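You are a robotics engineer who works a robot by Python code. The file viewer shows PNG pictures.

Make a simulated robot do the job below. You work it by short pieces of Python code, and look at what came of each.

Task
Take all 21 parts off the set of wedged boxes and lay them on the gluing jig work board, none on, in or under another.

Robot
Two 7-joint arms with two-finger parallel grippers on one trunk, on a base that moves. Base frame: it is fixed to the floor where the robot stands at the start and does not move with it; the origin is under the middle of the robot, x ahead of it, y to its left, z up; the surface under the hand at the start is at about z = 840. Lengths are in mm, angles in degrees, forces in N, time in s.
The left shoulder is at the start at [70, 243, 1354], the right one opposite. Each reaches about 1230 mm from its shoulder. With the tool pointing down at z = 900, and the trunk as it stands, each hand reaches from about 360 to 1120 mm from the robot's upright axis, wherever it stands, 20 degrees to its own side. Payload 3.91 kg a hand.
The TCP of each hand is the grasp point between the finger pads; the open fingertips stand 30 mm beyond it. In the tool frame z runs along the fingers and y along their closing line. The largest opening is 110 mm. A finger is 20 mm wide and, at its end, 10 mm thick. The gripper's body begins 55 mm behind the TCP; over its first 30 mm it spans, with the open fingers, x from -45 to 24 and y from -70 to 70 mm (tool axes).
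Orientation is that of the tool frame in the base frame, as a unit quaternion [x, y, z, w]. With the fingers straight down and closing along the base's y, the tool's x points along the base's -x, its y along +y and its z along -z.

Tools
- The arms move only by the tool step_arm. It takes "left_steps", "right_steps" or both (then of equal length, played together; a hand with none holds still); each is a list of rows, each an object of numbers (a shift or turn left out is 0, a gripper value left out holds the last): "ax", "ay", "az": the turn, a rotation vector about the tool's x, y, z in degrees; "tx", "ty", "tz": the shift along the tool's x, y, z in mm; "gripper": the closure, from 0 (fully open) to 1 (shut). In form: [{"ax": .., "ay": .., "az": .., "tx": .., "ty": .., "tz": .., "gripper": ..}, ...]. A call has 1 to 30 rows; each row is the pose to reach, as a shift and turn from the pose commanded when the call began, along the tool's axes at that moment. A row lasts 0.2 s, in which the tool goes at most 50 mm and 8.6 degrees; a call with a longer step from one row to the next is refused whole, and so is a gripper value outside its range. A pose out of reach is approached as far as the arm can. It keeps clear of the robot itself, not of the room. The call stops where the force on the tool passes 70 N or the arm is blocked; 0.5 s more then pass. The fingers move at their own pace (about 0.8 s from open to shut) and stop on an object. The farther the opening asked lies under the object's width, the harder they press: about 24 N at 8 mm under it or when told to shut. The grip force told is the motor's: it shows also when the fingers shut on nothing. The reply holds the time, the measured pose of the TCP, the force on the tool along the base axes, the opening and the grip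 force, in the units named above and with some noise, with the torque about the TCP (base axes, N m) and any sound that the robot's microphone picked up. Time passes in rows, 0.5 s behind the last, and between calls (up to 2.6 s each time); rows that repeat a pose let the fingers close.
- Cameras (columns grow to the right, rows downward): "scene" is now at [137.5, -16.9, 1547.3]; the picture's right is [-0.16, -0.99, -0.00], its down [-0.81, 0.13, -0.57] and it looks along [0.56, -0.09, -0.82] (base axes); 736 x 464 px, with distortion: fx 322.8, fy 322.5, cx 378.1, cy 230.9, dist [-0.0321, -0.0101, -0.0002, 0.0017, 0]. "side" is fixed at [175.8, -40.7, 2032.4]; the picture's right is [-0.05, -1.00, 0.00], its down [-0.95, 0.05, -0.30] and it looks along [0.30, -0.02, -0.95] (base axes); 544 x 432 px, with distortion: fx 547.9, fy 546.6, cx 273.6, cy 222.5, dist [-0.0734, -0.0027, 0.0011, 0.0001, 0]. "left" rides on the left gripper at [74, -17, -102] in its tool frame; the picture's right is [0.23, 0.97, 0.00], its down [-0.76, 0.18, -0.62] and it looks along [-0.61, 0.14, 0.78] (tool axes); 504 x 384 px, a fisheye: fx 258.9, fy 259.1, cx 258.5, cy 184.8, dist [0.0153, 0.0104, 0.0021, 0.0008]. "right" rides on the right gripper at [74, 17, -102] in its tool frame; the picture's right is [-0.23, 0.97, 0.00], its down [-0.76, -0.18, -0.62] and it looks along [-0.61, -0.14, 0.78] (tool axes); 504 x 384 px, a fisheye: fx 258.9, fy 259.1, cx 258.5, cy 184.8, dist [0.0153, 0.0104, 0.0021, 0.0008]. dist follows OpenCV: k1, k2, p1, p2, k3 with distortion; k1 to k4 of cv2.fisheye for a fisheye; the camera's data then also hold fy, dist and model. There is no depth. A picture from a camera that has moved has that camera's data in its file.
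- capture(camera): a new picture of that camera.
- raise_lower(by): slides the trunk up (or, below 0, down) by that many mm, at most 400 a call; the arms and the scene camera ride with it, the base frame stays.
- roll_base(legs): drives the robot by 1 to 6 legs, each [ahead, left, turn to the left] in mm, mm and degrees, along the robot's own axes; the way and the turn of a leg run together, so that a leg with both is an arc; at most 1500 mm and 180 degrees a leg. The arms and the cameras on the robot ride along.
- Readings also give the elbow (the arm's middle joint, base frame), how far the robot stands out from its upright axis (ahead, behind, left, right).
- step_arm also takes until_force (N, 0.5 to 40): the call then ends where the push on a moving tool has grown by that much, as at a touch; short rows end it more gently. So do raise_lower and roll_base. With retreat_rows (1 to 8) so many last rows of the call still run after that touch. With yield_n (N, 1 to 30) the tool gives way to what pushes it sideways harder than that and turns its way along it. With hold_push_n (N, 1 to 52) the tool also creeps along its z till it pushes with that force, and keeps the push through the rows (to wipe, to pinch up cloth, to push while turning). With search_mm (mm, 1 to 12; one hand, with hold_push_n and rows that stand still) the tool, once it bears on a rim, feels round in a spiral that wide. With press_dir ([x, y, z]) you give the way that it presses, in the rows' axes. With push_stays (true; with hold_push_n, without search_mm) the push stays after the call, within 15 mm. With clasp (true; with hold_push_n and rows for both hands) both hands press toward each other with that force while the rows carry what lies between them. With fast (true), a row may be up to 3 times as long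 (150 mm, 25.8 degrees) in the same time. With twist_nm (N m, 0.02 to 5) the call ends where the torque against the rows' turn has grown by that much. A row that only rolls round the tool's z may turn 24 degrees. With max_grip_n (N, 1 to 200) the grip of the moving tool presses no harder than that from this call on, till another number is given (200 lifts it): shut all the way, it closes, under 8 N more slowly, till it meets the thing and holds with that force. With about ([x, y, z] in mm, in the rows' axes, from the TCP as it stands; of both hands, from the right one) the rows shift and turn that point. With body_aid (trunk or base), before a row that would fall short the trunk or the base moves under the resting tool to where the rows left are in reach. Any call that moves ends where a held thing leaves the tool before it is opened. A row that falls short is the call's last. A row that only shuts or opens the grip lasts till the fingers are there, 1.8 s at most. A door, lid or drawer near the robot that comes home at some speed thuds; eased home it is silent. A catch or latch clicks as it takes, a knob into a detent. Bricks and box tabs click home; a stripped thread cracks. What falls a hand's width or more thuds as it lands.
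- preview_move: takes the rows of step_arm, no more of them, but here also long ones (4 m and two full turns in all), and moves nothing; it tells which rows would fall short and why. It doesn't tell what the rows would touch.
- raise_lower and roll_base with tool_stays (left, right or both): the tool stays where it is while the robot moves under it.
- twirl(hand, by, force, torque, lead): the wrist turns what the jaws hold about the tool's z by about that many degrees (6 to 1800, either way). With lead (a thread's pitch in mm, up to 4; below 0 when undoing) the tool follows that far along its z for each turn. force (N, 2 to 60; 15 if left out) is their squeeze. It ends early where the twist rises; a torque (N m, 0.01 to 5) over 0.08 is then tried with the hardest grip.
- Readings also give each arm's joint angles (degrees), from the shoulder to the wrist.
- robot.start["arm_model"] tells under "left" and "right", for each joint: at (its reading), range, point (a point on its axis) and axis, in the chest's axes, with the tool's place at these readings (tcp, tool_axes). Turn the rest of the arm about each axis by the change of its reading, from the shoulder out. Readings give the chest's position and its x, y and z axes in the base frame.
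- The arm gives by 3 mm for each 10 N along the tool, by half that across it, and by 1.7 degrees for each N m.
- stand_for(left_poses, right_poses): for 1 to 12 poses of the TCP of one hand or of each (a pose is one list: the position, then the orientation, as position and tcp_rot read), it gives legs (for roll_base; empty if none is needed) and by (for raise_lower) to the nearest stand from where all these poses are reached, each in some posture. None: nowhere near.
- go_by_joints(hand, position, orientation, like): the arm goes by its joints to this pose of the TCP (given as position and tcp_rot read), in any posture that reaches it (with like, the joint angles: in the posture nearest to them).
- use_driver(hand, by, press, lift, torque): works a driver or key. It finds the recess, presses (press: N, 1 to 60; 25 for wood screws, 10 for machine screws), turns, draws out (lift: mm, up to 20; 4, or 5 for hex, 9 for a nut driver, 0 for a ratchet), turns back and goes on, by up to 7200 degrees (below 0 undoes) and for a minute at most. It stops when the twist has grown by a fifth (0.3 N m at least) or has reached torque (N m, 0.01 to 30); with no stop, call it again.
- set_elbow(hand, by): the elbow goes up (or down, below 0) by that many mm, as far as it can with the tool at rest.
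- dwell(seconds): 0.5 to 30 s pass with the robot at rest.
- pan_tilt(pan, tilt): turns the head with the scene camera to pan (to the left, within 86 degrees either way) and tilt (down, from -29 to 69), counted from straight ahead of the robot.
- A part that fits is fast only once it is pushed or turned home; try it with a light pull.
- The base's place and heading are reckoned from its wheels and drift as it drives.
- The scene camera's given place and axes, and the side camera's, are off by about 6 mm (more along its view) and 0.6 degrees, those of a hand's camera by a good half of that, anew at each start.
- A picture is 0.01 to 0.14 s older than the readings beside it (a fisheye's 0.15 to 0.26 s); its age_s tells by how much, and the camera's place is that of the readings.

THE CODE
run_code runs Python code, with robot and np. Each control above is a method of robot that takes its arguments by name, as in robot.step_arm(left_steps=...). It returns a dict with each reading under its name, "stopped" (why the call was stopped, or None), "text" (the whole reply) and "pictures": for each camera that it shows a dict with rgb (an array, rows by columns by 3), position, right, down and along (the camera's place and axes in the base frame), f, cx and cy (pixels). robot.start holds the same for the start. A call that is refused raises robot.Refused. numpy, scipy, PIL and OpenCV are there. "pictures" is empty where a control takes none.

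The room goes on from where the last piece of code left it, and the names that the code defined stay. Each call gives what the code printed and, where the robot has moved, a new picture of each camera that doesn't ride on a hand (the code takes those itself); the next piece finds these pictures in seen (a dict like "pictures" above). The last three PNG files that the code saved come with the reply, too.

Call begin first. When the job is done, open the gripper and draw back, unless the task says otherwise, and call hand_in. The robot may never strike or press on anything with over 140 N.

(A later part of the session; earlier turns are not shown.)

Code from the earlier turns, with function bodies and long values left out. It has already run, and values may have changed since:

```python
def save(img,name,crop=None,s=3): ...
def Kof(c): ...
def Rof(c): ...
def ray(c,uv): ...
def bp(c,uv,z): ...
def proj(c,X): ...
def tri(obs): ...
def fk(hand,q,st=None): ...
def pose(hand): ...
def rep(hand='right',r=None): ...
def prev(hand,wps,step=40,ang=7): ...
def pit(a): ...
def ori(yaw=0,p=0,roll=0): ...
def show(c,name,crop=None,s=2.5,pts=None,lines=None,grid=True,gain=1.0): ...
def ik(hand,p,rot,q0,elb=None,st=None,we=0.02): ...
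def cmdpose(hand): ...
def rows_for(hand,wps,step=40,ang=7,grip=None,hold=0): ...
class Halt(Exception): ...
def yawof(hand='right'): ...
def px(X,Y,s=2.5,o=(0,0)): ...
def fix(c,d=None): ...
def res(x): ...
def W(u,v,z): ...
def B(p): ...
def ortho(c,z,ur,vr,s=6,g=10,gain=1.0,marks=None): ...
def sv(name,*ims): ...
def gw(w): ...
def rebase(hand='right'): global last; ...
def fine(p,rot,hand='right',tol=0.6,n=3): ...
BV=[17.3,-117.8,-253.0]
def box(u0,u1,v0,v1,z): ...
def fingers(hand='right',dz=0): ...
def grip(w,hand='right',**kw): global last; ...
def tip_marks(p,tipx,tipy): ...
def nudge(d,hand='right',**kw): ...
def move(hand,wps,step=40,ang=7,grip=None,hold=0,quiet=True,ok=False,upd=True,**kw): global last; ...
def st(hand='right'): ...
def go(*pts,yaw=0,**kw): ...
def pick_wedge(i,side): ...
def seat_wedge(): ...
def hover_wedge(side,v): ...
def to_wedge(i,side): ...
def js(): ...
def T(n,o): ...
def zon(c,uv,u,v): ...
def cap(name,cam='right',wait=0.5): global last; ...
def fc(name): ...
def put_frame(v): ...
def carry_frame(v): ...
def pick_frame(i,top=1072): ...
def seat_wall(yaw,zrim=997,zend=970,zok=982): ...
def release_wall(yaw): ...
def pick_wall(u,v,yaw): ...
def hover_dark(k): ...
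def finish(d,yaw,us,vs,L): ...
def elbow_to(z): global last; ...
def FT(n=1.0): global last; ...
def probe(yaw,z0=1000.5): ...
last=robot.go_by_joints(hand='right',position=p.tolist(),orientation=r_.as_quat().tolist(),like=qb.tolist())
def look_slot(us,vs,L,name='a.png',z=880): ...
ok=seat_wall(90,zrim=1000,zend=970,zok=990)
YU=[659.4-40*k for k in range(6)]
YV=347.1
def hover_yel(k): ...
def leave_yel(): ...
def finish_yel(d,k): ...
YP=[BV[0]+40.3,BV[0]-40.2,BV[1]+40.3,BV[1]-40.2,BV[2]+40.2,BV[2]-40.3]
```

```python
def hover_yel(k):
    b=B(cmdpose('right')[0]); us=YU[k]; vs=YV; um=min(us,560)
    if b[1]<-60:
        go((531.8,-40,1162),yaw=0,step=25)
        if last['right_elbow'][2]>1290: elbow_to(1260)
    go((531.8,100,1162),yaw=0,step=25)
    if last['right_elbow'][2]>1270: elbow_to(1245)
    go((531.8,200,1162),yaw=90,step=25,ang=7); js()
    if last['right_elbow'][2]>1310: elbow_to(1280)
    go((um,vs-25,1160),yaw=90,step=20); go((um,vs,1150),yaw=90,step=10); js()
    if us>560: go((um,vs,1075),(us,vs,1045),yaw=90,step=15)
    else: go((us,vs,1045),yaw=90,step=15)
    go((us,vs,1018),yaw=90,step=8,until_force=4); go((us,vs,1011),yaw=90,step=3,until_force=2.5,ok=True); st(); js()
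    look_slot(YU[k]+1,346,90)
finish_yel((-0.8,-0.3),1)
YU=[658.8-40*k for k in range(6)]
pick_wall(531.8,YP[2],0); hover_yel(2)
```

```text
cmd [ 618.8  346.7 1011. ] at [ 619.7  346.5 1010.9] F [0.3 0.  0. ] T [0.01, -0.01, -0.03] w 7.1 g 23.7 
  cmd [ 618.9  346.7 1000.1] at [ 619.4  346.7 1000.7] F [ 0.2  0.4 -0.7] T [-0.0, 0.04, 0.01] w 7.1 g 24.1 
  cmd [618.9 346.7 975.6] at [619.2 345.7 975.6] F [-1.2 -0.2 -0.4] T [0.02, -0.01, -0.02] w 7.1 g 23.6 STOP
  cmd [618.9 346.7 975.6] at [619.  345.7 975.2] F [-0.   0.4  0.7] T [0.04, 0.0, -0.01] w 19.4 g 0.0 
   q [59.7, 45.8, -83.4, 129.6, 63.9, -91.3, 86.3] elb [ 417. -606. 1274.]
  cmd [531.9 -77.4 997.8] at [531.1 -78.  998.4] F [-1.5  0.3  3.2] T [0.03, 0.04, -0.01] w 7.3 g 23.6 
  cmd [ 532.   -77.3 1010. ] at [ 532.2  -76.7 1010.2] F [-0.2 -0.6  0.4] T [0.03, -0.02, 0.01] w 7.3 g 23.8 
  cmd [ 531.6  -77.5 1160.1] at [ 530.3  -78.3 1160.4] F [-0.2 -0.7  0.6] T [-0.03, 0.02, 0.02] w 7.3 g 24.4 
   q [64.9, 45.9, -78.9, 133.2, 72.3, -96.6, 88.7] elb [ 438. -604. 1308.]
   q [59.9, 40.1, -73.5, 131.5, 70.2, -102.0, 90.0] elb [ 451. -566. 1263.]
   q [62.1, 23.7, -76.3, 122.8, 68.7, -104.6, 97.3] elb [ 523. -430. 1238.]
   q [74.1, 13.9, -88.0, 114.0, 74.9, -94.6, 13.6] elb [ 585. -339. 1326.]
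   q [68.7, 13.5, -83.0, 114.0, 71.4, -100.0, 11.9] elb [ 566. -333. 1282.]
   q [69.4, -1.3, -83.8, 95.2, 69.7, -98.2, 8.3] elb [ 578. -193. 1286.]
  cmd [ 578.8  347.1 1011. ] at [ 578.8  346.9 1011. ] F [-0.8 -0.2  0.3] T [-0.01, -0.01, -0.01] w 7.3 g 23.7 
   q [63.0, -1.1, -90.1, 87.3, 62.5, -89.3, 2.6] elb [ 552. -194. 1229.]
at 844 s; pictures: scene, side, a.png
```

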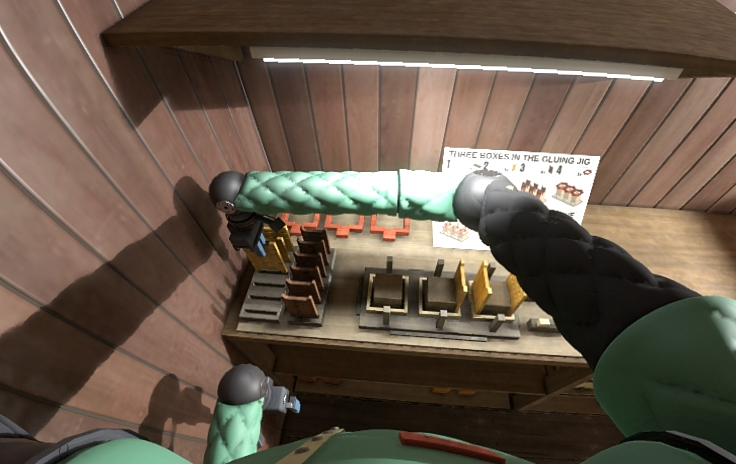

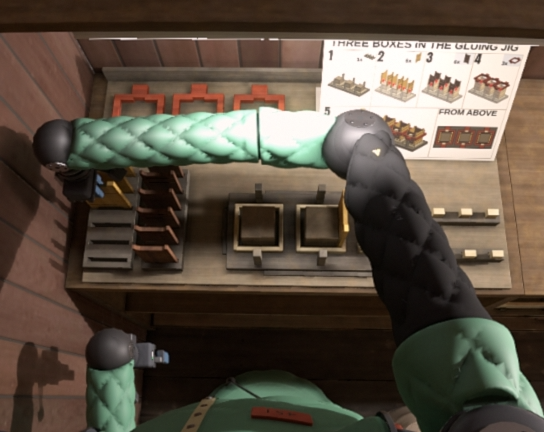

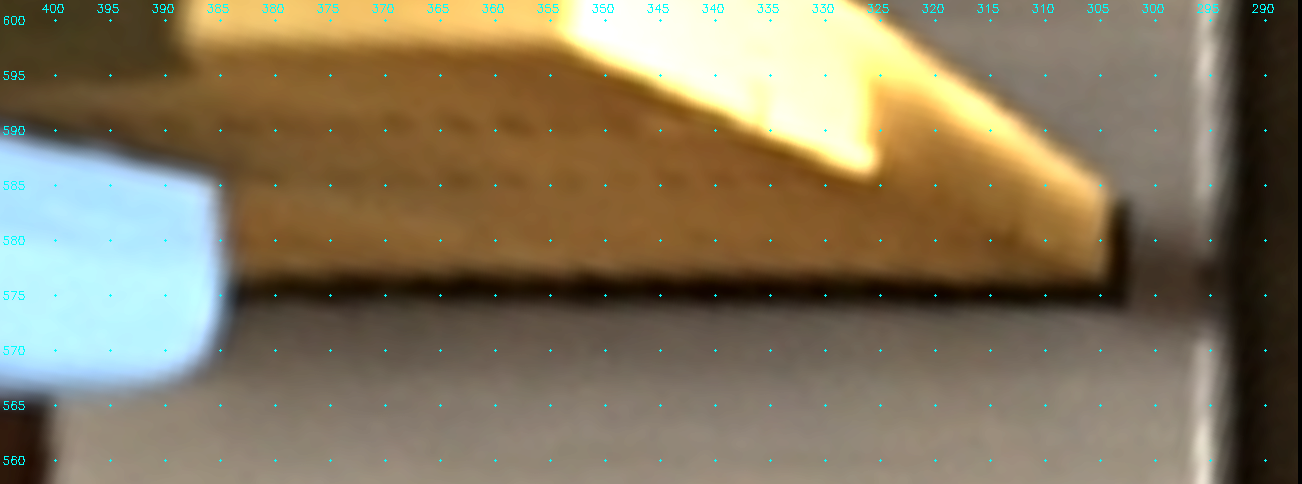

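```python
def finish_yel(d,k):
    nudge((d[0],d[1],0))
    if not seat_wall(90,zrim=997,zend=970,zok=984):
        look_slot(YU[k]+1,346,90); raise Halt('rim')
    leave_yel()
finish_yel((-0.8,-0.4),2)
YU=[658.2-40*k for k in range(6)]
pick_wall(531.8,YP[3],0); hover_yel(3)
```

```text
cmd [ 578.1  346.7 1010.9] at [ 579.   346.9 1010.6] F [-1.2 -1.4 -0.4] T [-0.03, 0.03, 0.01] w 7.3 g 24.0 
  cmd [578.3 346.6 997.1] at [579.6 346.2 997.7] F [ 0.6 -0.5  0. ] T [-0.01, -0.09, -0.01] w 7.3 g 23.9 
  cmd [578.3 346.6 975.8] at [579.7 348.1 975.8] F [-0.3  0.1  0.3] T [-0.01, -0.0, 0.03] w 7.3 g 23.7 STOP
  cmd [578.3 346.6 975.8] at [579.4 348.1 975.4] F [-0.2  0.1  0. ] T [0.0, -0.03, -0.01] w 19.7 g 0.1 
   q [54.8, 55.3, -78.1, 131.9, 63.7, -89.9, 78.7] elb [ 348. -667. 1284.]
  cmd [ 532.  -158.1  997.8] at [ 532.8 -158.4  996.3] F [ 0.5  0.1 -0.5] T [0.08, 0.02, -0.02] w 7.7 g 23.8 
  cmd [ 532.1 -157.9 1009.7] at [ 532.6 -156.6 1008.1] F [ 0.9  0.7 -1.1] T [0.03, -0.01, -0.01] w 7.7 g 24.1 
  cmd [ 531.9 -158.2 1159.9] at [ 531.5 -158.5 1159.2] F [ 0.  -0.1 -0.4] T [-0.01, -0.01, 0.03] w 7.7 g 24.0 
   q [60.4, 55.8, -74.2, 135.5, 71.8, -95.2, 80.8] elb [ 364. -669. 1322.]
   q [64.2, 24.1, -78.8, 122.6, 69.8, -102.5, 98.1] elb [ 531. -430. 1261.]
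   q [75.6, 13.9, -89.8, 114.3, 75.4, -92.8, 13.7] elb [ 587. -339. 1341.]
   q [70.4, 13.6, -84.8, 114.2, 72.3, -98.0, 12.4] elb [ 575. -333. 1296.]
   q [70.4, -1.6, -85.6, 97.4, 70.6, -97.1, 10.9] elb [ 578. -189. 1294.]
  cmd [ 538.1  347.  1010.7] at [ 537.4  346.2 1009.4] F [-0.3 -0.2 -1. ] T [0.01, 0.04, 0.0] w 7.7 g 23.4 
   q [63.3, -1.1, -92.5, 91.5, 62.8, -88.9, 7.4] elb [ 553. -196. 1233.]
at 898 s; pictures: scene, side, a.png
```

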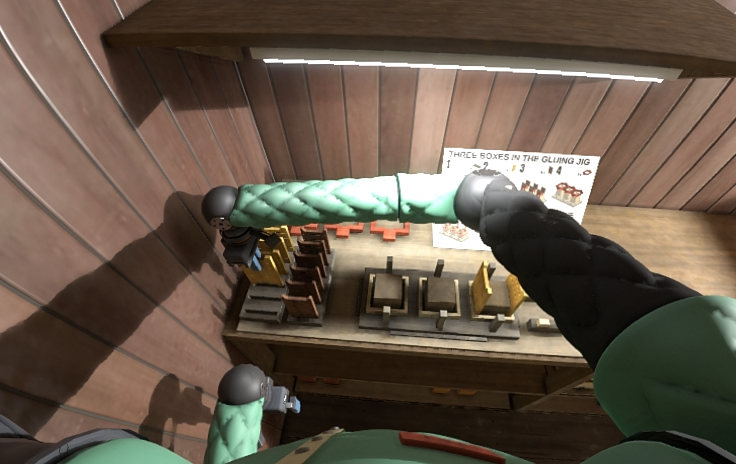

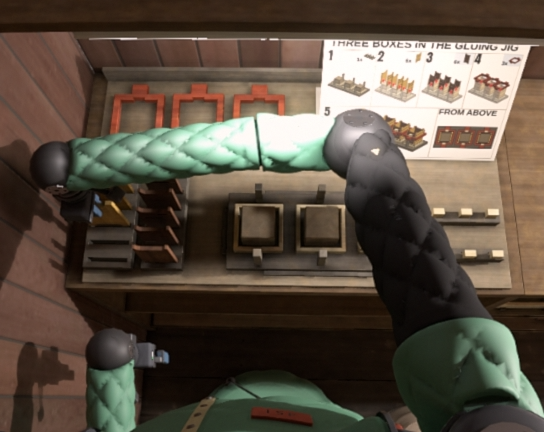

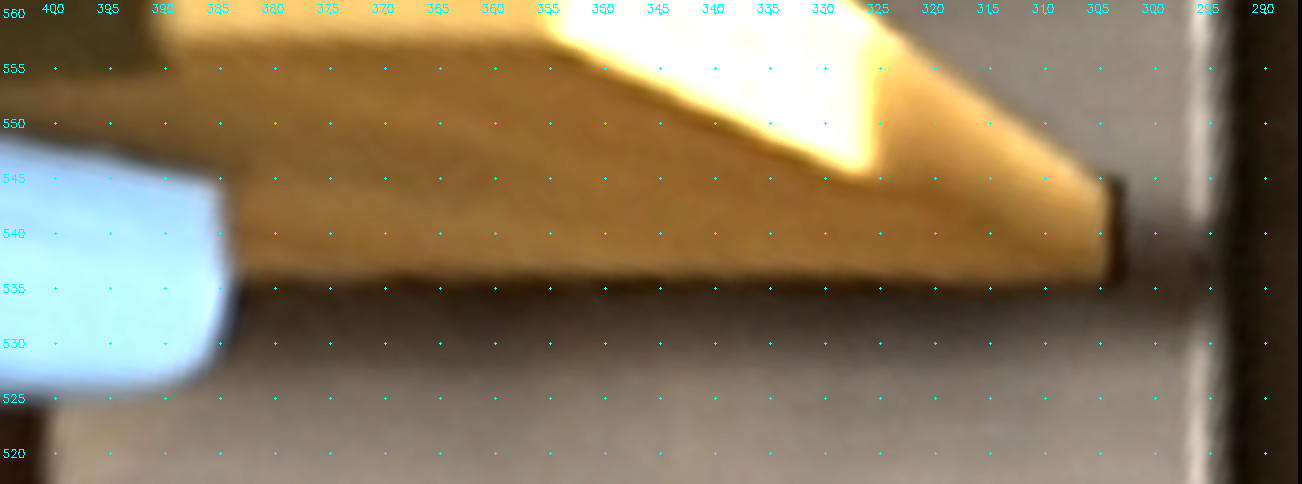

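```python
finish_yel((1.1,0.2),3)
YU=[658.8-40*k for k in range(6)]
pick_wall(531.8,YP[4],0); hover_yel(4)
```

```text
cmd [ 539.1  347.3 1010.6] at [ 538.8  347.9 1009.7] F [-0.2  0.6 -0.3] T [-0.02, 0.01, -0.01] w 7.7 g 24.1 
  cmd [539.2 347.2 997. ] at [540.  346.5 996.9] F [ 0.9 -0.7 -0.2] T [0.02, 0.0, 0.02] w 7.7 g 23.8 
  cmd [539.2 347.2 976.1] at [539.6 347.  976.1] F [ 0.2 -0.3 -2.3] T [0.0, -0.01, -0.04] w 7.7 g 24.1 STOP
  cmd [539.2 347.2 976.1] at [540.1 347.3 974. ] F [ 0.1  0.  -0.5] T [0.0, -0.01, -0.01] w 19.4 g 0.0 
   q [51.8, 61.8, -75.2, 132.3, 64.0, -87.2, 72.8] elb [ 299. -703. 1303.]
  cmd [ 531.6 -212.8  997.6] at [ 530.9 -212.3  995.5] F [ 0.2  1.1 -0.1] T [0.05, 0.01, 0.06] w 7.2 g 24.5 
  cmd [ 531.5 -212.8 1009.7] at [ 530.7 -213.1 1008.5] F [ 0.7  0.2 -0.6] T [-0.03, 0.01, 0.01] w 7.2 g 23.8 
  cmd [ 531.5 -212.8 1159.9] at [ 530.9 -212.7 1159.5] F [0.4 0.1 0.2] T [0.02, 0.02, -0.03] w 7.2 g 24.1 
   q [58.0, 62.7, -71.7, 136.3, 72.5, -93.0, 74.8] elb [ 316. -707. 1337.]
   q [63.1, 23.9, -77.6, 122.6, 69.3, -103.5, 97.5] elb [ 528. -430. 1250.]
   q [74.6, 14.1, -89.0, 114.3, 74.6, -93.5, 13.9] elb [ 581. -342. 1333.]
   q [69.5, 13.7, -84.0, 114.2, 71.5, -98.8, 12.4] elb [ 574. -334. 1292.]
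   q [68.8, -2.2, -85.8, 100.8, 69.5, -98.5, 14.7] elb [ 571. -185. 1280.]
  cmd [ 498.8  347.3 1011.1] at [ 498.7  348.  1011.7] F [-0.3  0.5 -0.2] T [0.01, 0.0, 0.0] w 7.2 g 24.2 
   q [62.1, -1.5, -93.1, 94.9, 61.5, -90.2, 11.2] elb [ 546. -192. 1220.]
at 951 s; pictures: scene, side, a.png
```

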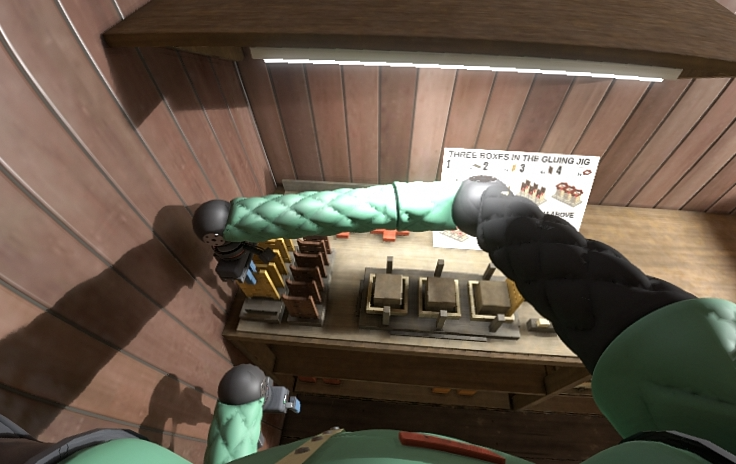

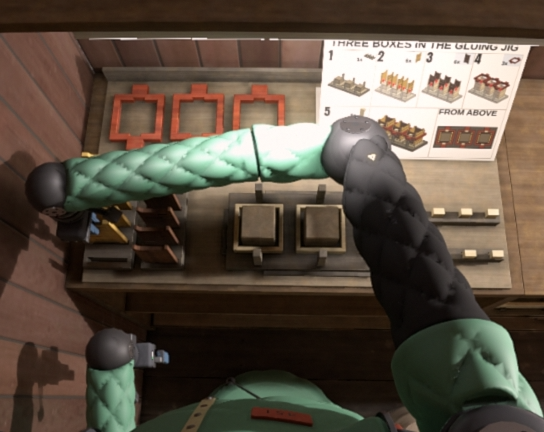

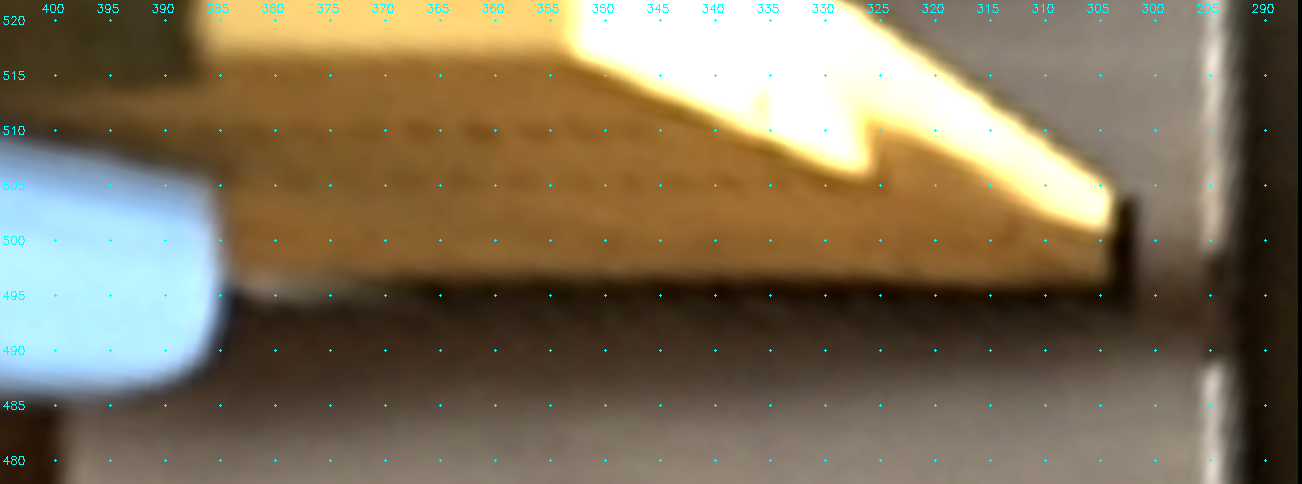

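```python
finish_yel((0.0,-0.4),4)
pick_wall(531.8,YP[5],0); hover_yel(5)
```

```text
cmd [ 498.8  347.  1011.2] at [ 498.6  348.1 1011.8] F [-0.5 -0.2 -0.3] T [-0.02, -0.0, -0.01] w 7.2 g 24.4 
  cmd [498.9 346.9 997. ] at [499.6 346.4 997.1] F [-0.3 -0.1  0.7] T [-0.03, 0.01, 0.0] w 7.2 g 23.9 
  cmd [498.9 346.9 980.1] at [498.6 347.3 980.1] F [-0.2 -0.9  0.5] T [0.02, 0.04, -0.02] w 7.2 g 24.2 STOP
  cmd [498.9 346.9 980.1] at [498.6 347.1 979.6] F [-0.1  0.7 -0.2] T [-0.02, -0.01, 0.02] w 19.4 g 0.1 
   q [48.3, 71.0, -71.9, 132.3, 65.8, -82.7, 64.7] elb [ 235. -744. 1346.]
  cmd [ 531.8 -293.3  997.9] at [ 532.4 -292.6  998.2] F [-0.5  0.9 -0.3] T [0.03, -0.02, -0.01] w 7.4 g 24.0 
  cmd [ 531.7 -293.3 1009.9] at [ 531.  -293.1 1009.2] F [-0.   0.6 -0.8] T [0.03, -0.01, 0.0] w 7.4 g 24.5 
  cmd [ 531.8 -293.4 1159.9] at [ 531.5 -293.7 1159.6] F [-0.2 -0.  -0.3] T [0.03, 0.04, 0.0] w 7.4 g 23.8 
   q [54.2, 72.6, -67.9, 136.1, 73.8, -89.0, 65.9] elb [ 235. -747. 1375.]
   q [61.9, 23.8, -76.5, 122.5, 68.4, -104.6, 97.1] elb [ 524. -426. 1244.]
   q [73.8, 14.1, -88.2, 114.2, 74.4, -94.4, 13.6] elb [ 583. -337. 1328.]
   q [68.6, 13.7, -83.3, 114.1, 71.1, -99.6, 11.9] elb [ 570. -336. 1287.]
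   q [70.2, -3.0, -88.7, 104.2, 70.9, -96.9, 20.1] elb [ 577. -178. 1294.]
  cmd [ 459.  347. 1011.] at [ 460.2  346.6 1010.9] F [-0.4  0.2 -0.9] T [-0.02, -0.0, 0.0] w 7.4 g 23.9 
   q [63.5, -2.3, -96.5, 98.1, 62.8, -88.9, 16.1] elb [ 552. -183. 1230.]
at 1006 s; pictures: scene, side, a.png
```

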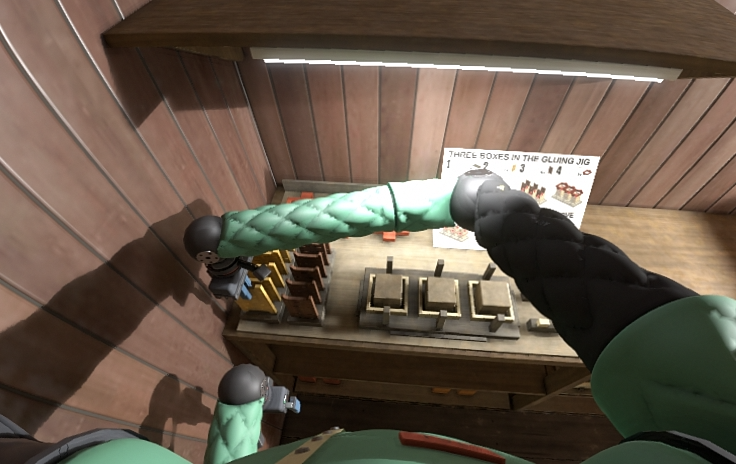

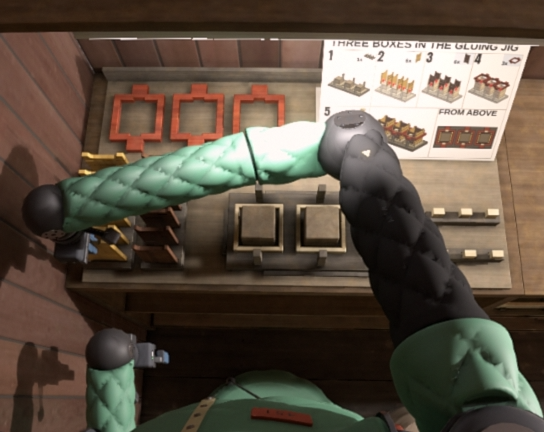

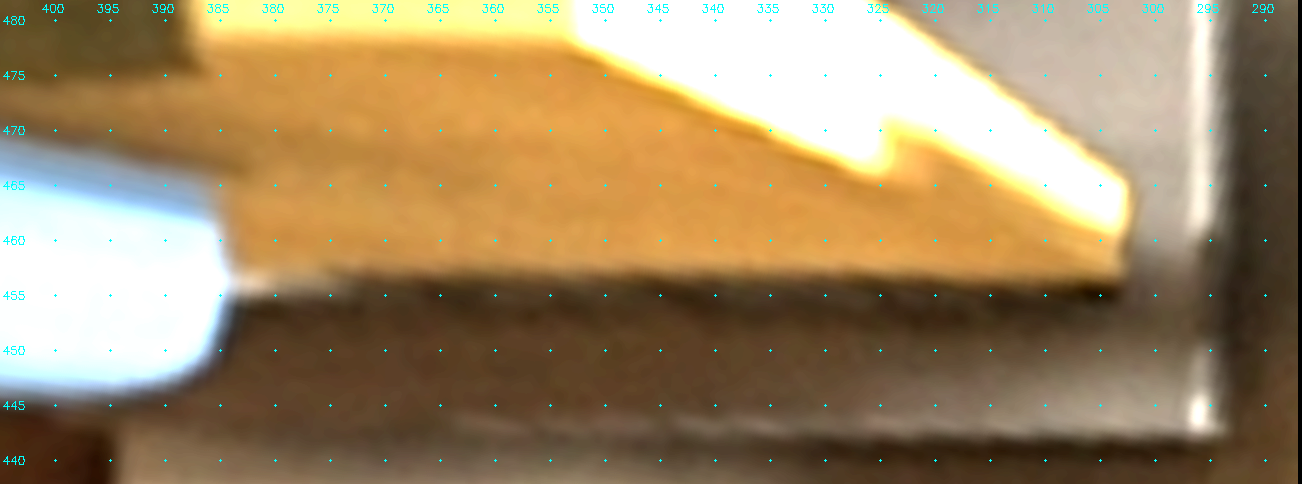

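```python
finish_yel((-0.3,2.1),5)
go((540,270,1090),yaw=0,step=20); cap('e1')
go((650,270,1090),yaw=0,step=20); cap('e2')
go((560,180,1090),yaw=0,step=20); cap('e3')
show('e1','a.png',None,2.4,gain=1.5); show('e2','b.png',None,2.4,gain=1.5)
sv('c.png',*[ortho(fc(k),993,(430,690),(170,410),1.9,g=20,gain=1.5) for k in ('e1','e2','e3')])
```

```text
cmd [ 459.   349.2 1011.1] at [ 460.7  349.4 1011.5] F [-0.1 -0.1 -0.3] T [0.0, 0.0, 0.01] w 7.4 g 24.1 
  cmd [458.9 349.1 997. ] at [458.2 348.8 997. ] F [ 0.8 -0.4 -0.7] T [-0.07, 0.01, -0.03] w 7.4 g 24.6 
  cmd [458.9 349.1 977.2] at [460.3 348.5 977.2] F [-0.5  0.3 -0.4] T [0.01, 0.01, -0.01] w 7.4 g 24.4 STOP
  cmd [458.9 349.1 977.2] at [459.8 349.5 975. ] F [ 0.   1.  -0.1] T [-0.04, 0.02, 0.01] w 19.3 g 0.1
at 1031 s; pictures: scene, side, a.png, b.png, c.png
```

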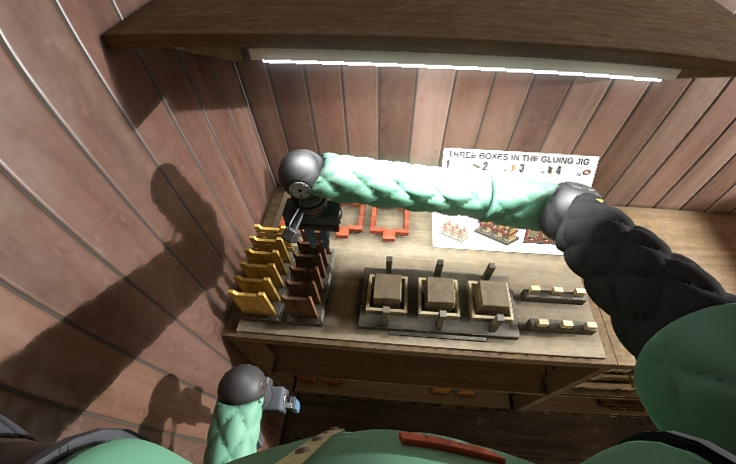

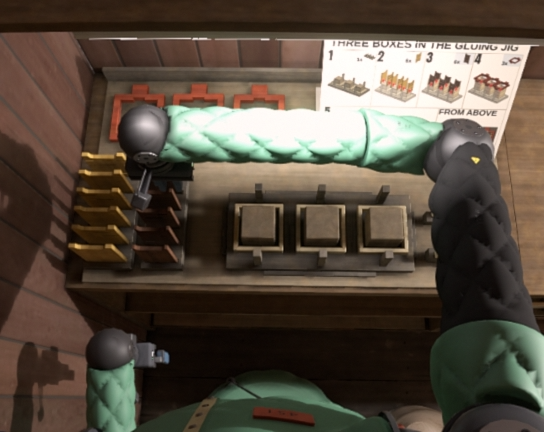

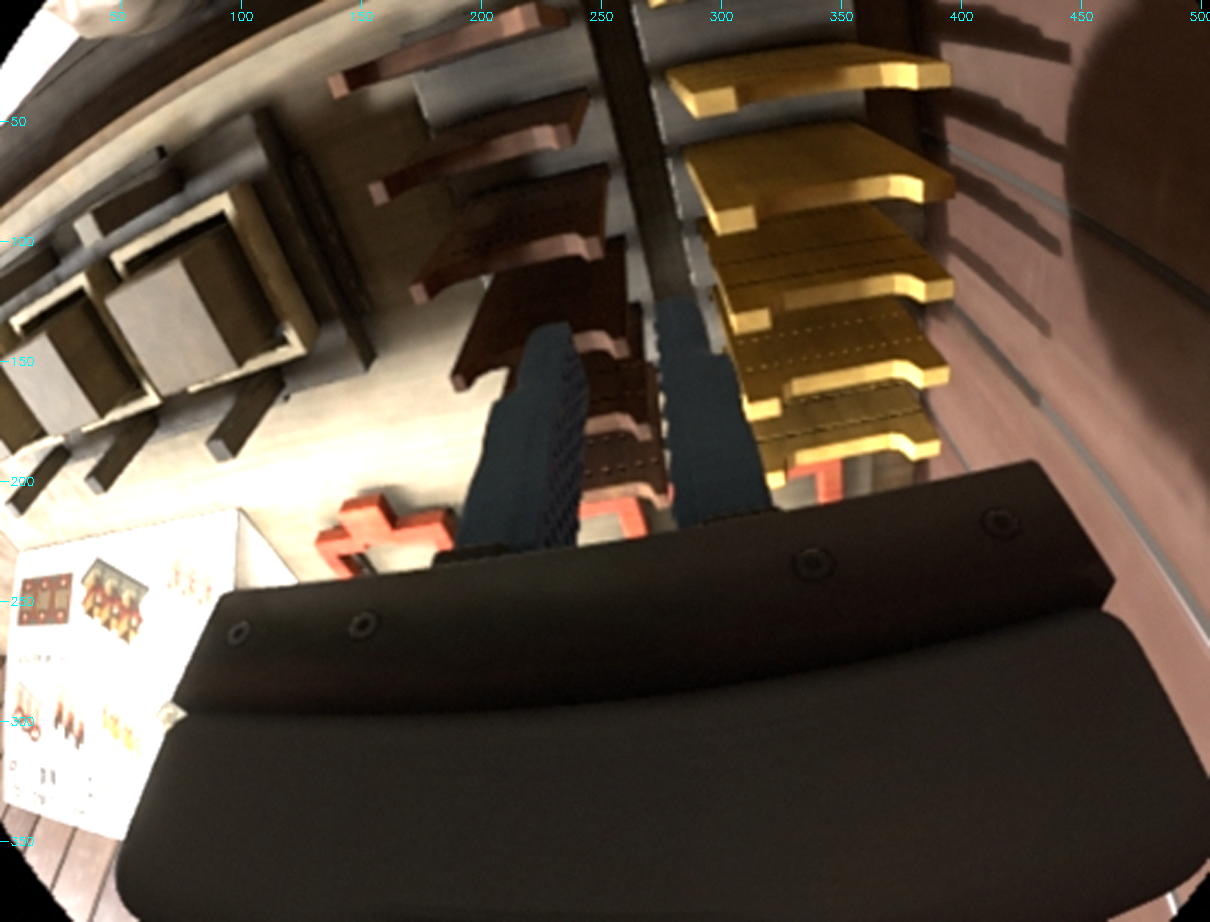

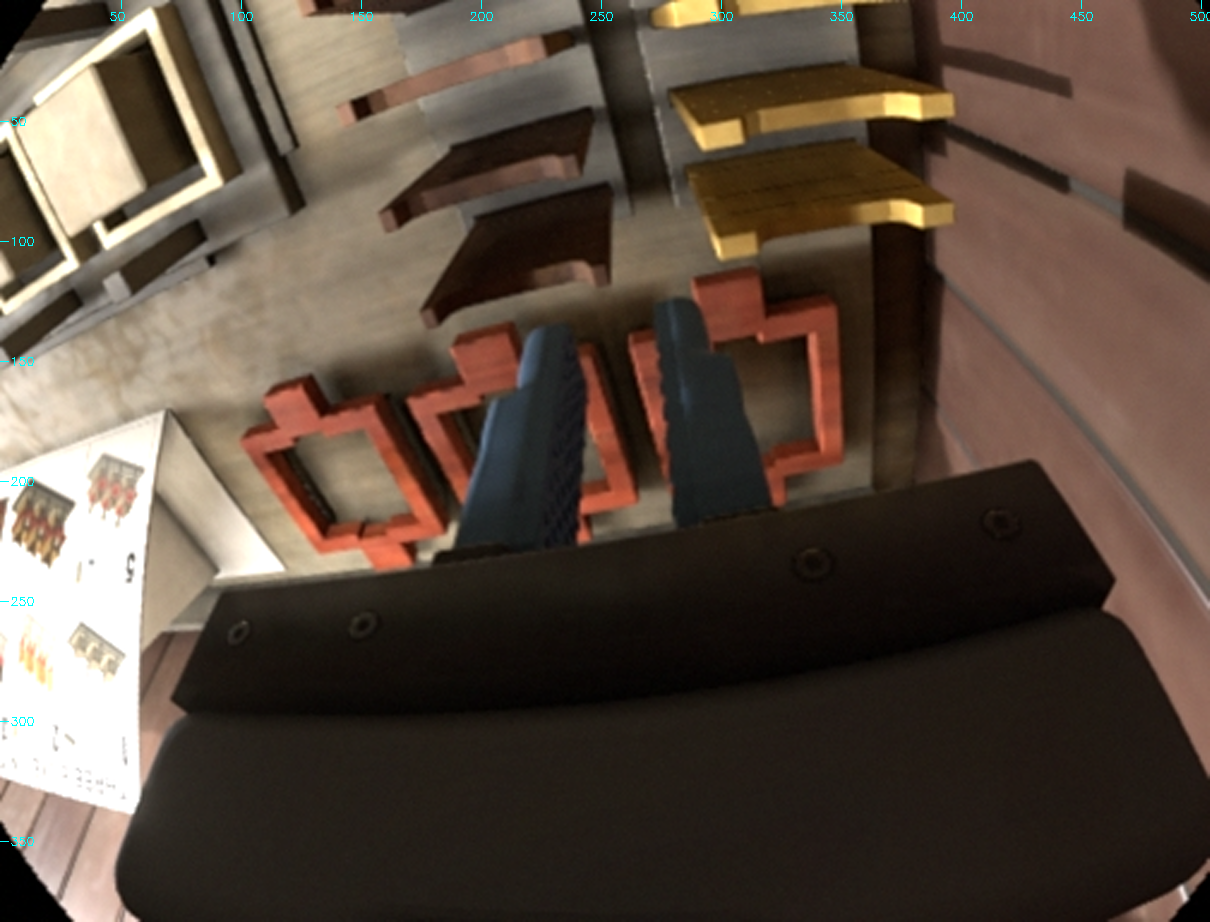

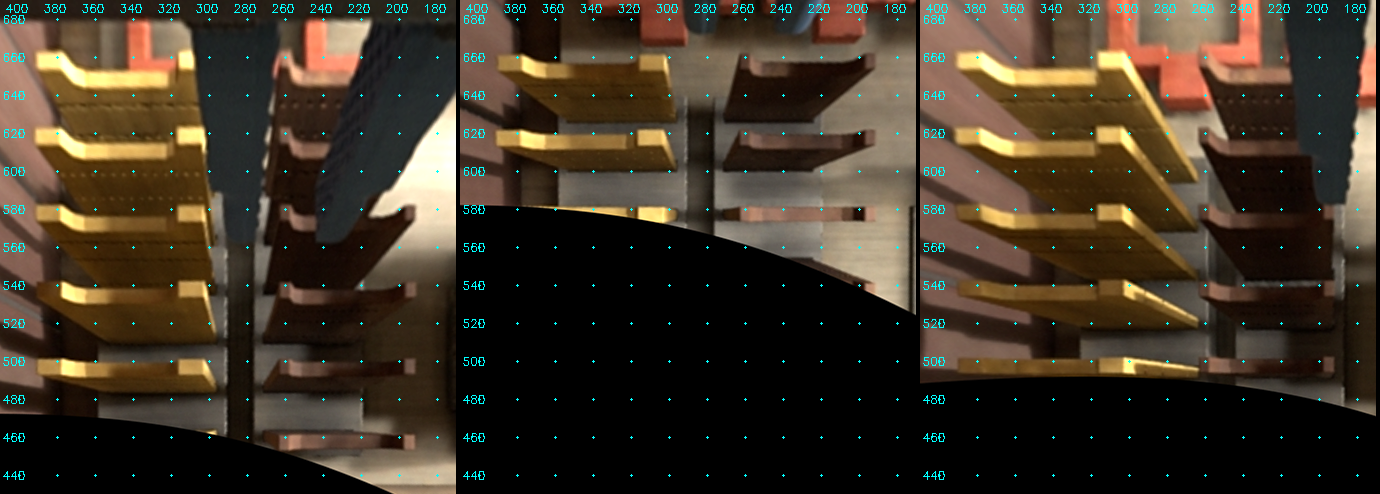

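```python
go((520,-100,1120),yaw=0,step=25,grip=0.0); js()
go((500,-400,1130),yaw=0,step=25); js()
go((470,-620,1150),yaw=0,step=25); js(); rep(); rep('left')
last=robot.dwell(seconds=3)
a=robot.capture(camera='side')['pictures']['side']; b=robot.capture(camera='scene')['pictures']['scene']
save(a['rgb'],'a.png',(50,30,544,300),2.8); save(b['rgb'],'b.png',(205,135,625,370),3.3)
```

```text
q [57.4, 48.2, -76.8, 133.6, 66.0, -96.1, 85.8] elb [ 401. -621. 1279.]
   q [52.5, 86.5, -73.3, 135.1, 73.3, -77.0, 54.3] elb [ 134. -781. 1444.]
   q [53.2, 105.9, -77.3, 124.3, 84.7, -65.6, 24.7] elb [ -16. -772. 1552.]
r p [ 422.8 -653.4 1148.7] F [0.1 1.1 0.1] T [-0.01, -0.03, -0.02] w 110.4 g 0.1 elb [ -16. -772. 1552.] stop: None
l p [270.3 261.8 820.4] F [ 0.1  0.2 -0.1] T [0.01, -0.01, 0.0] w 109.9 g 0.0 elb [-230.  251. 1024.] stop: None
at 1043 s; pictures: scene, side, a.png, b.png
```

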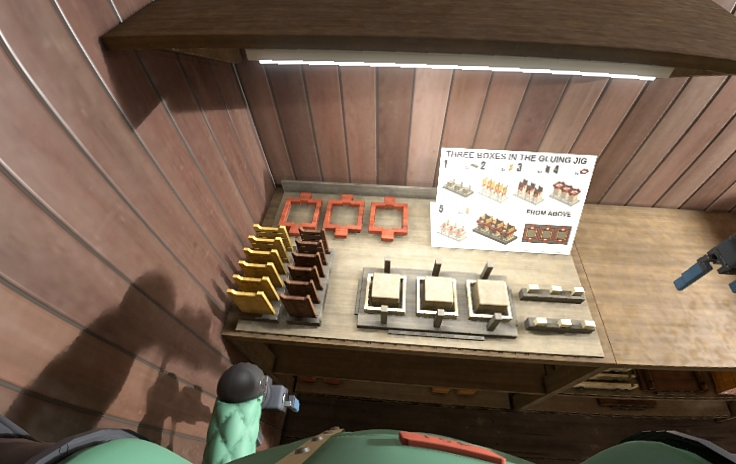

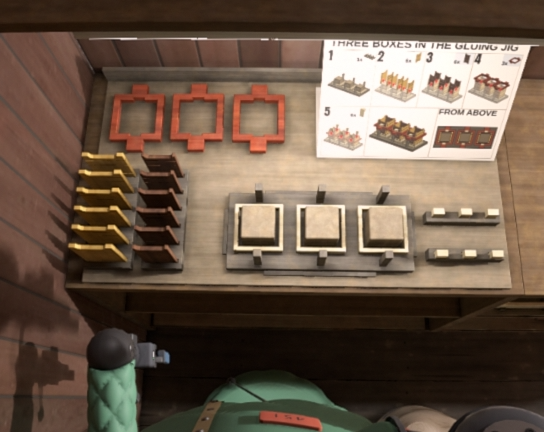

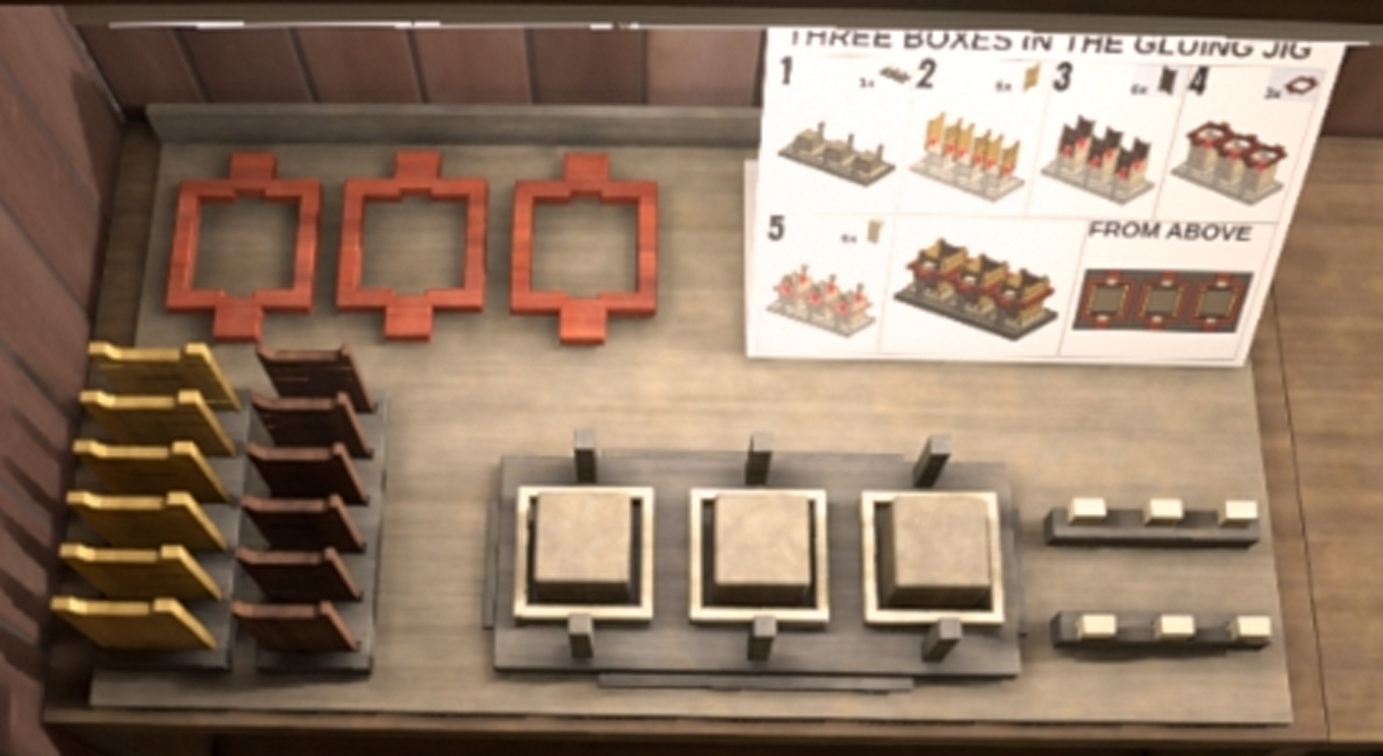

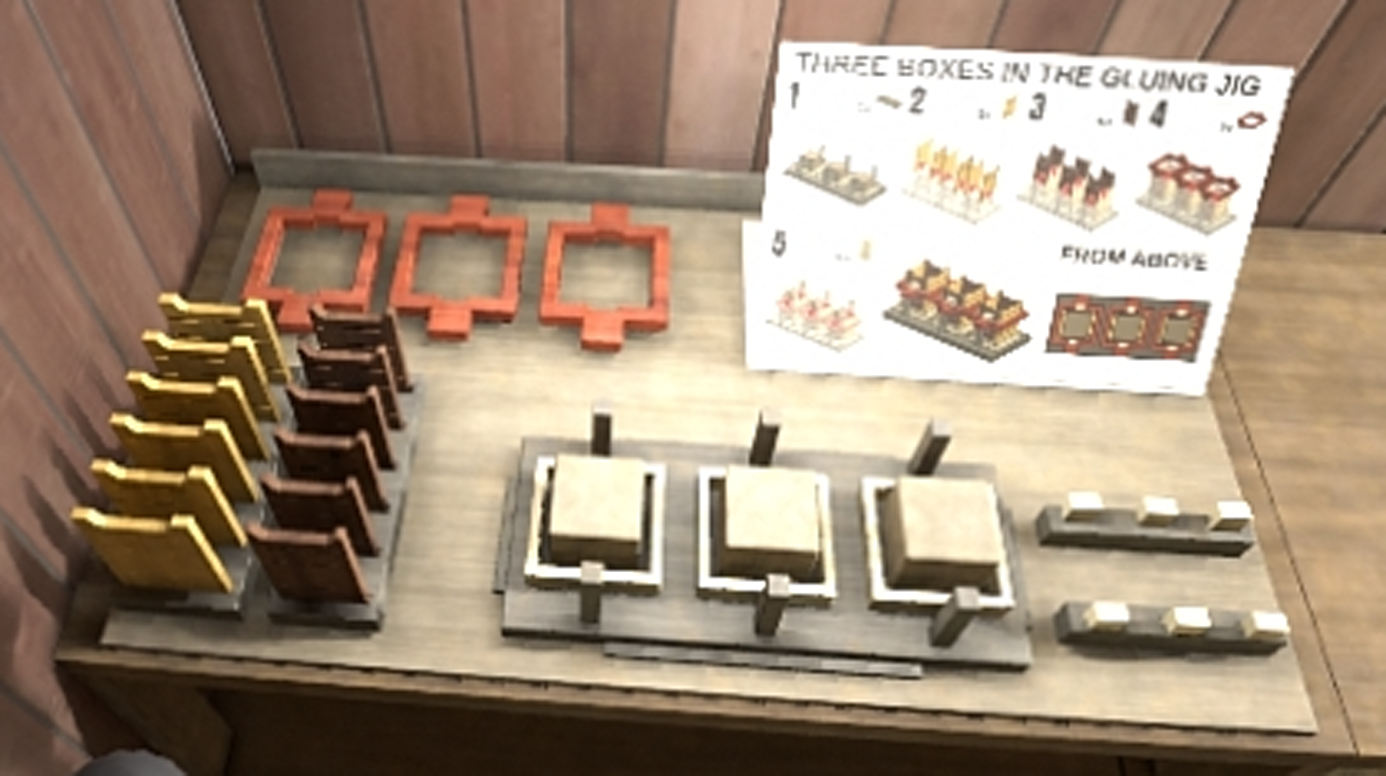

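Request:
hand_in()

```text
Handed in.
```

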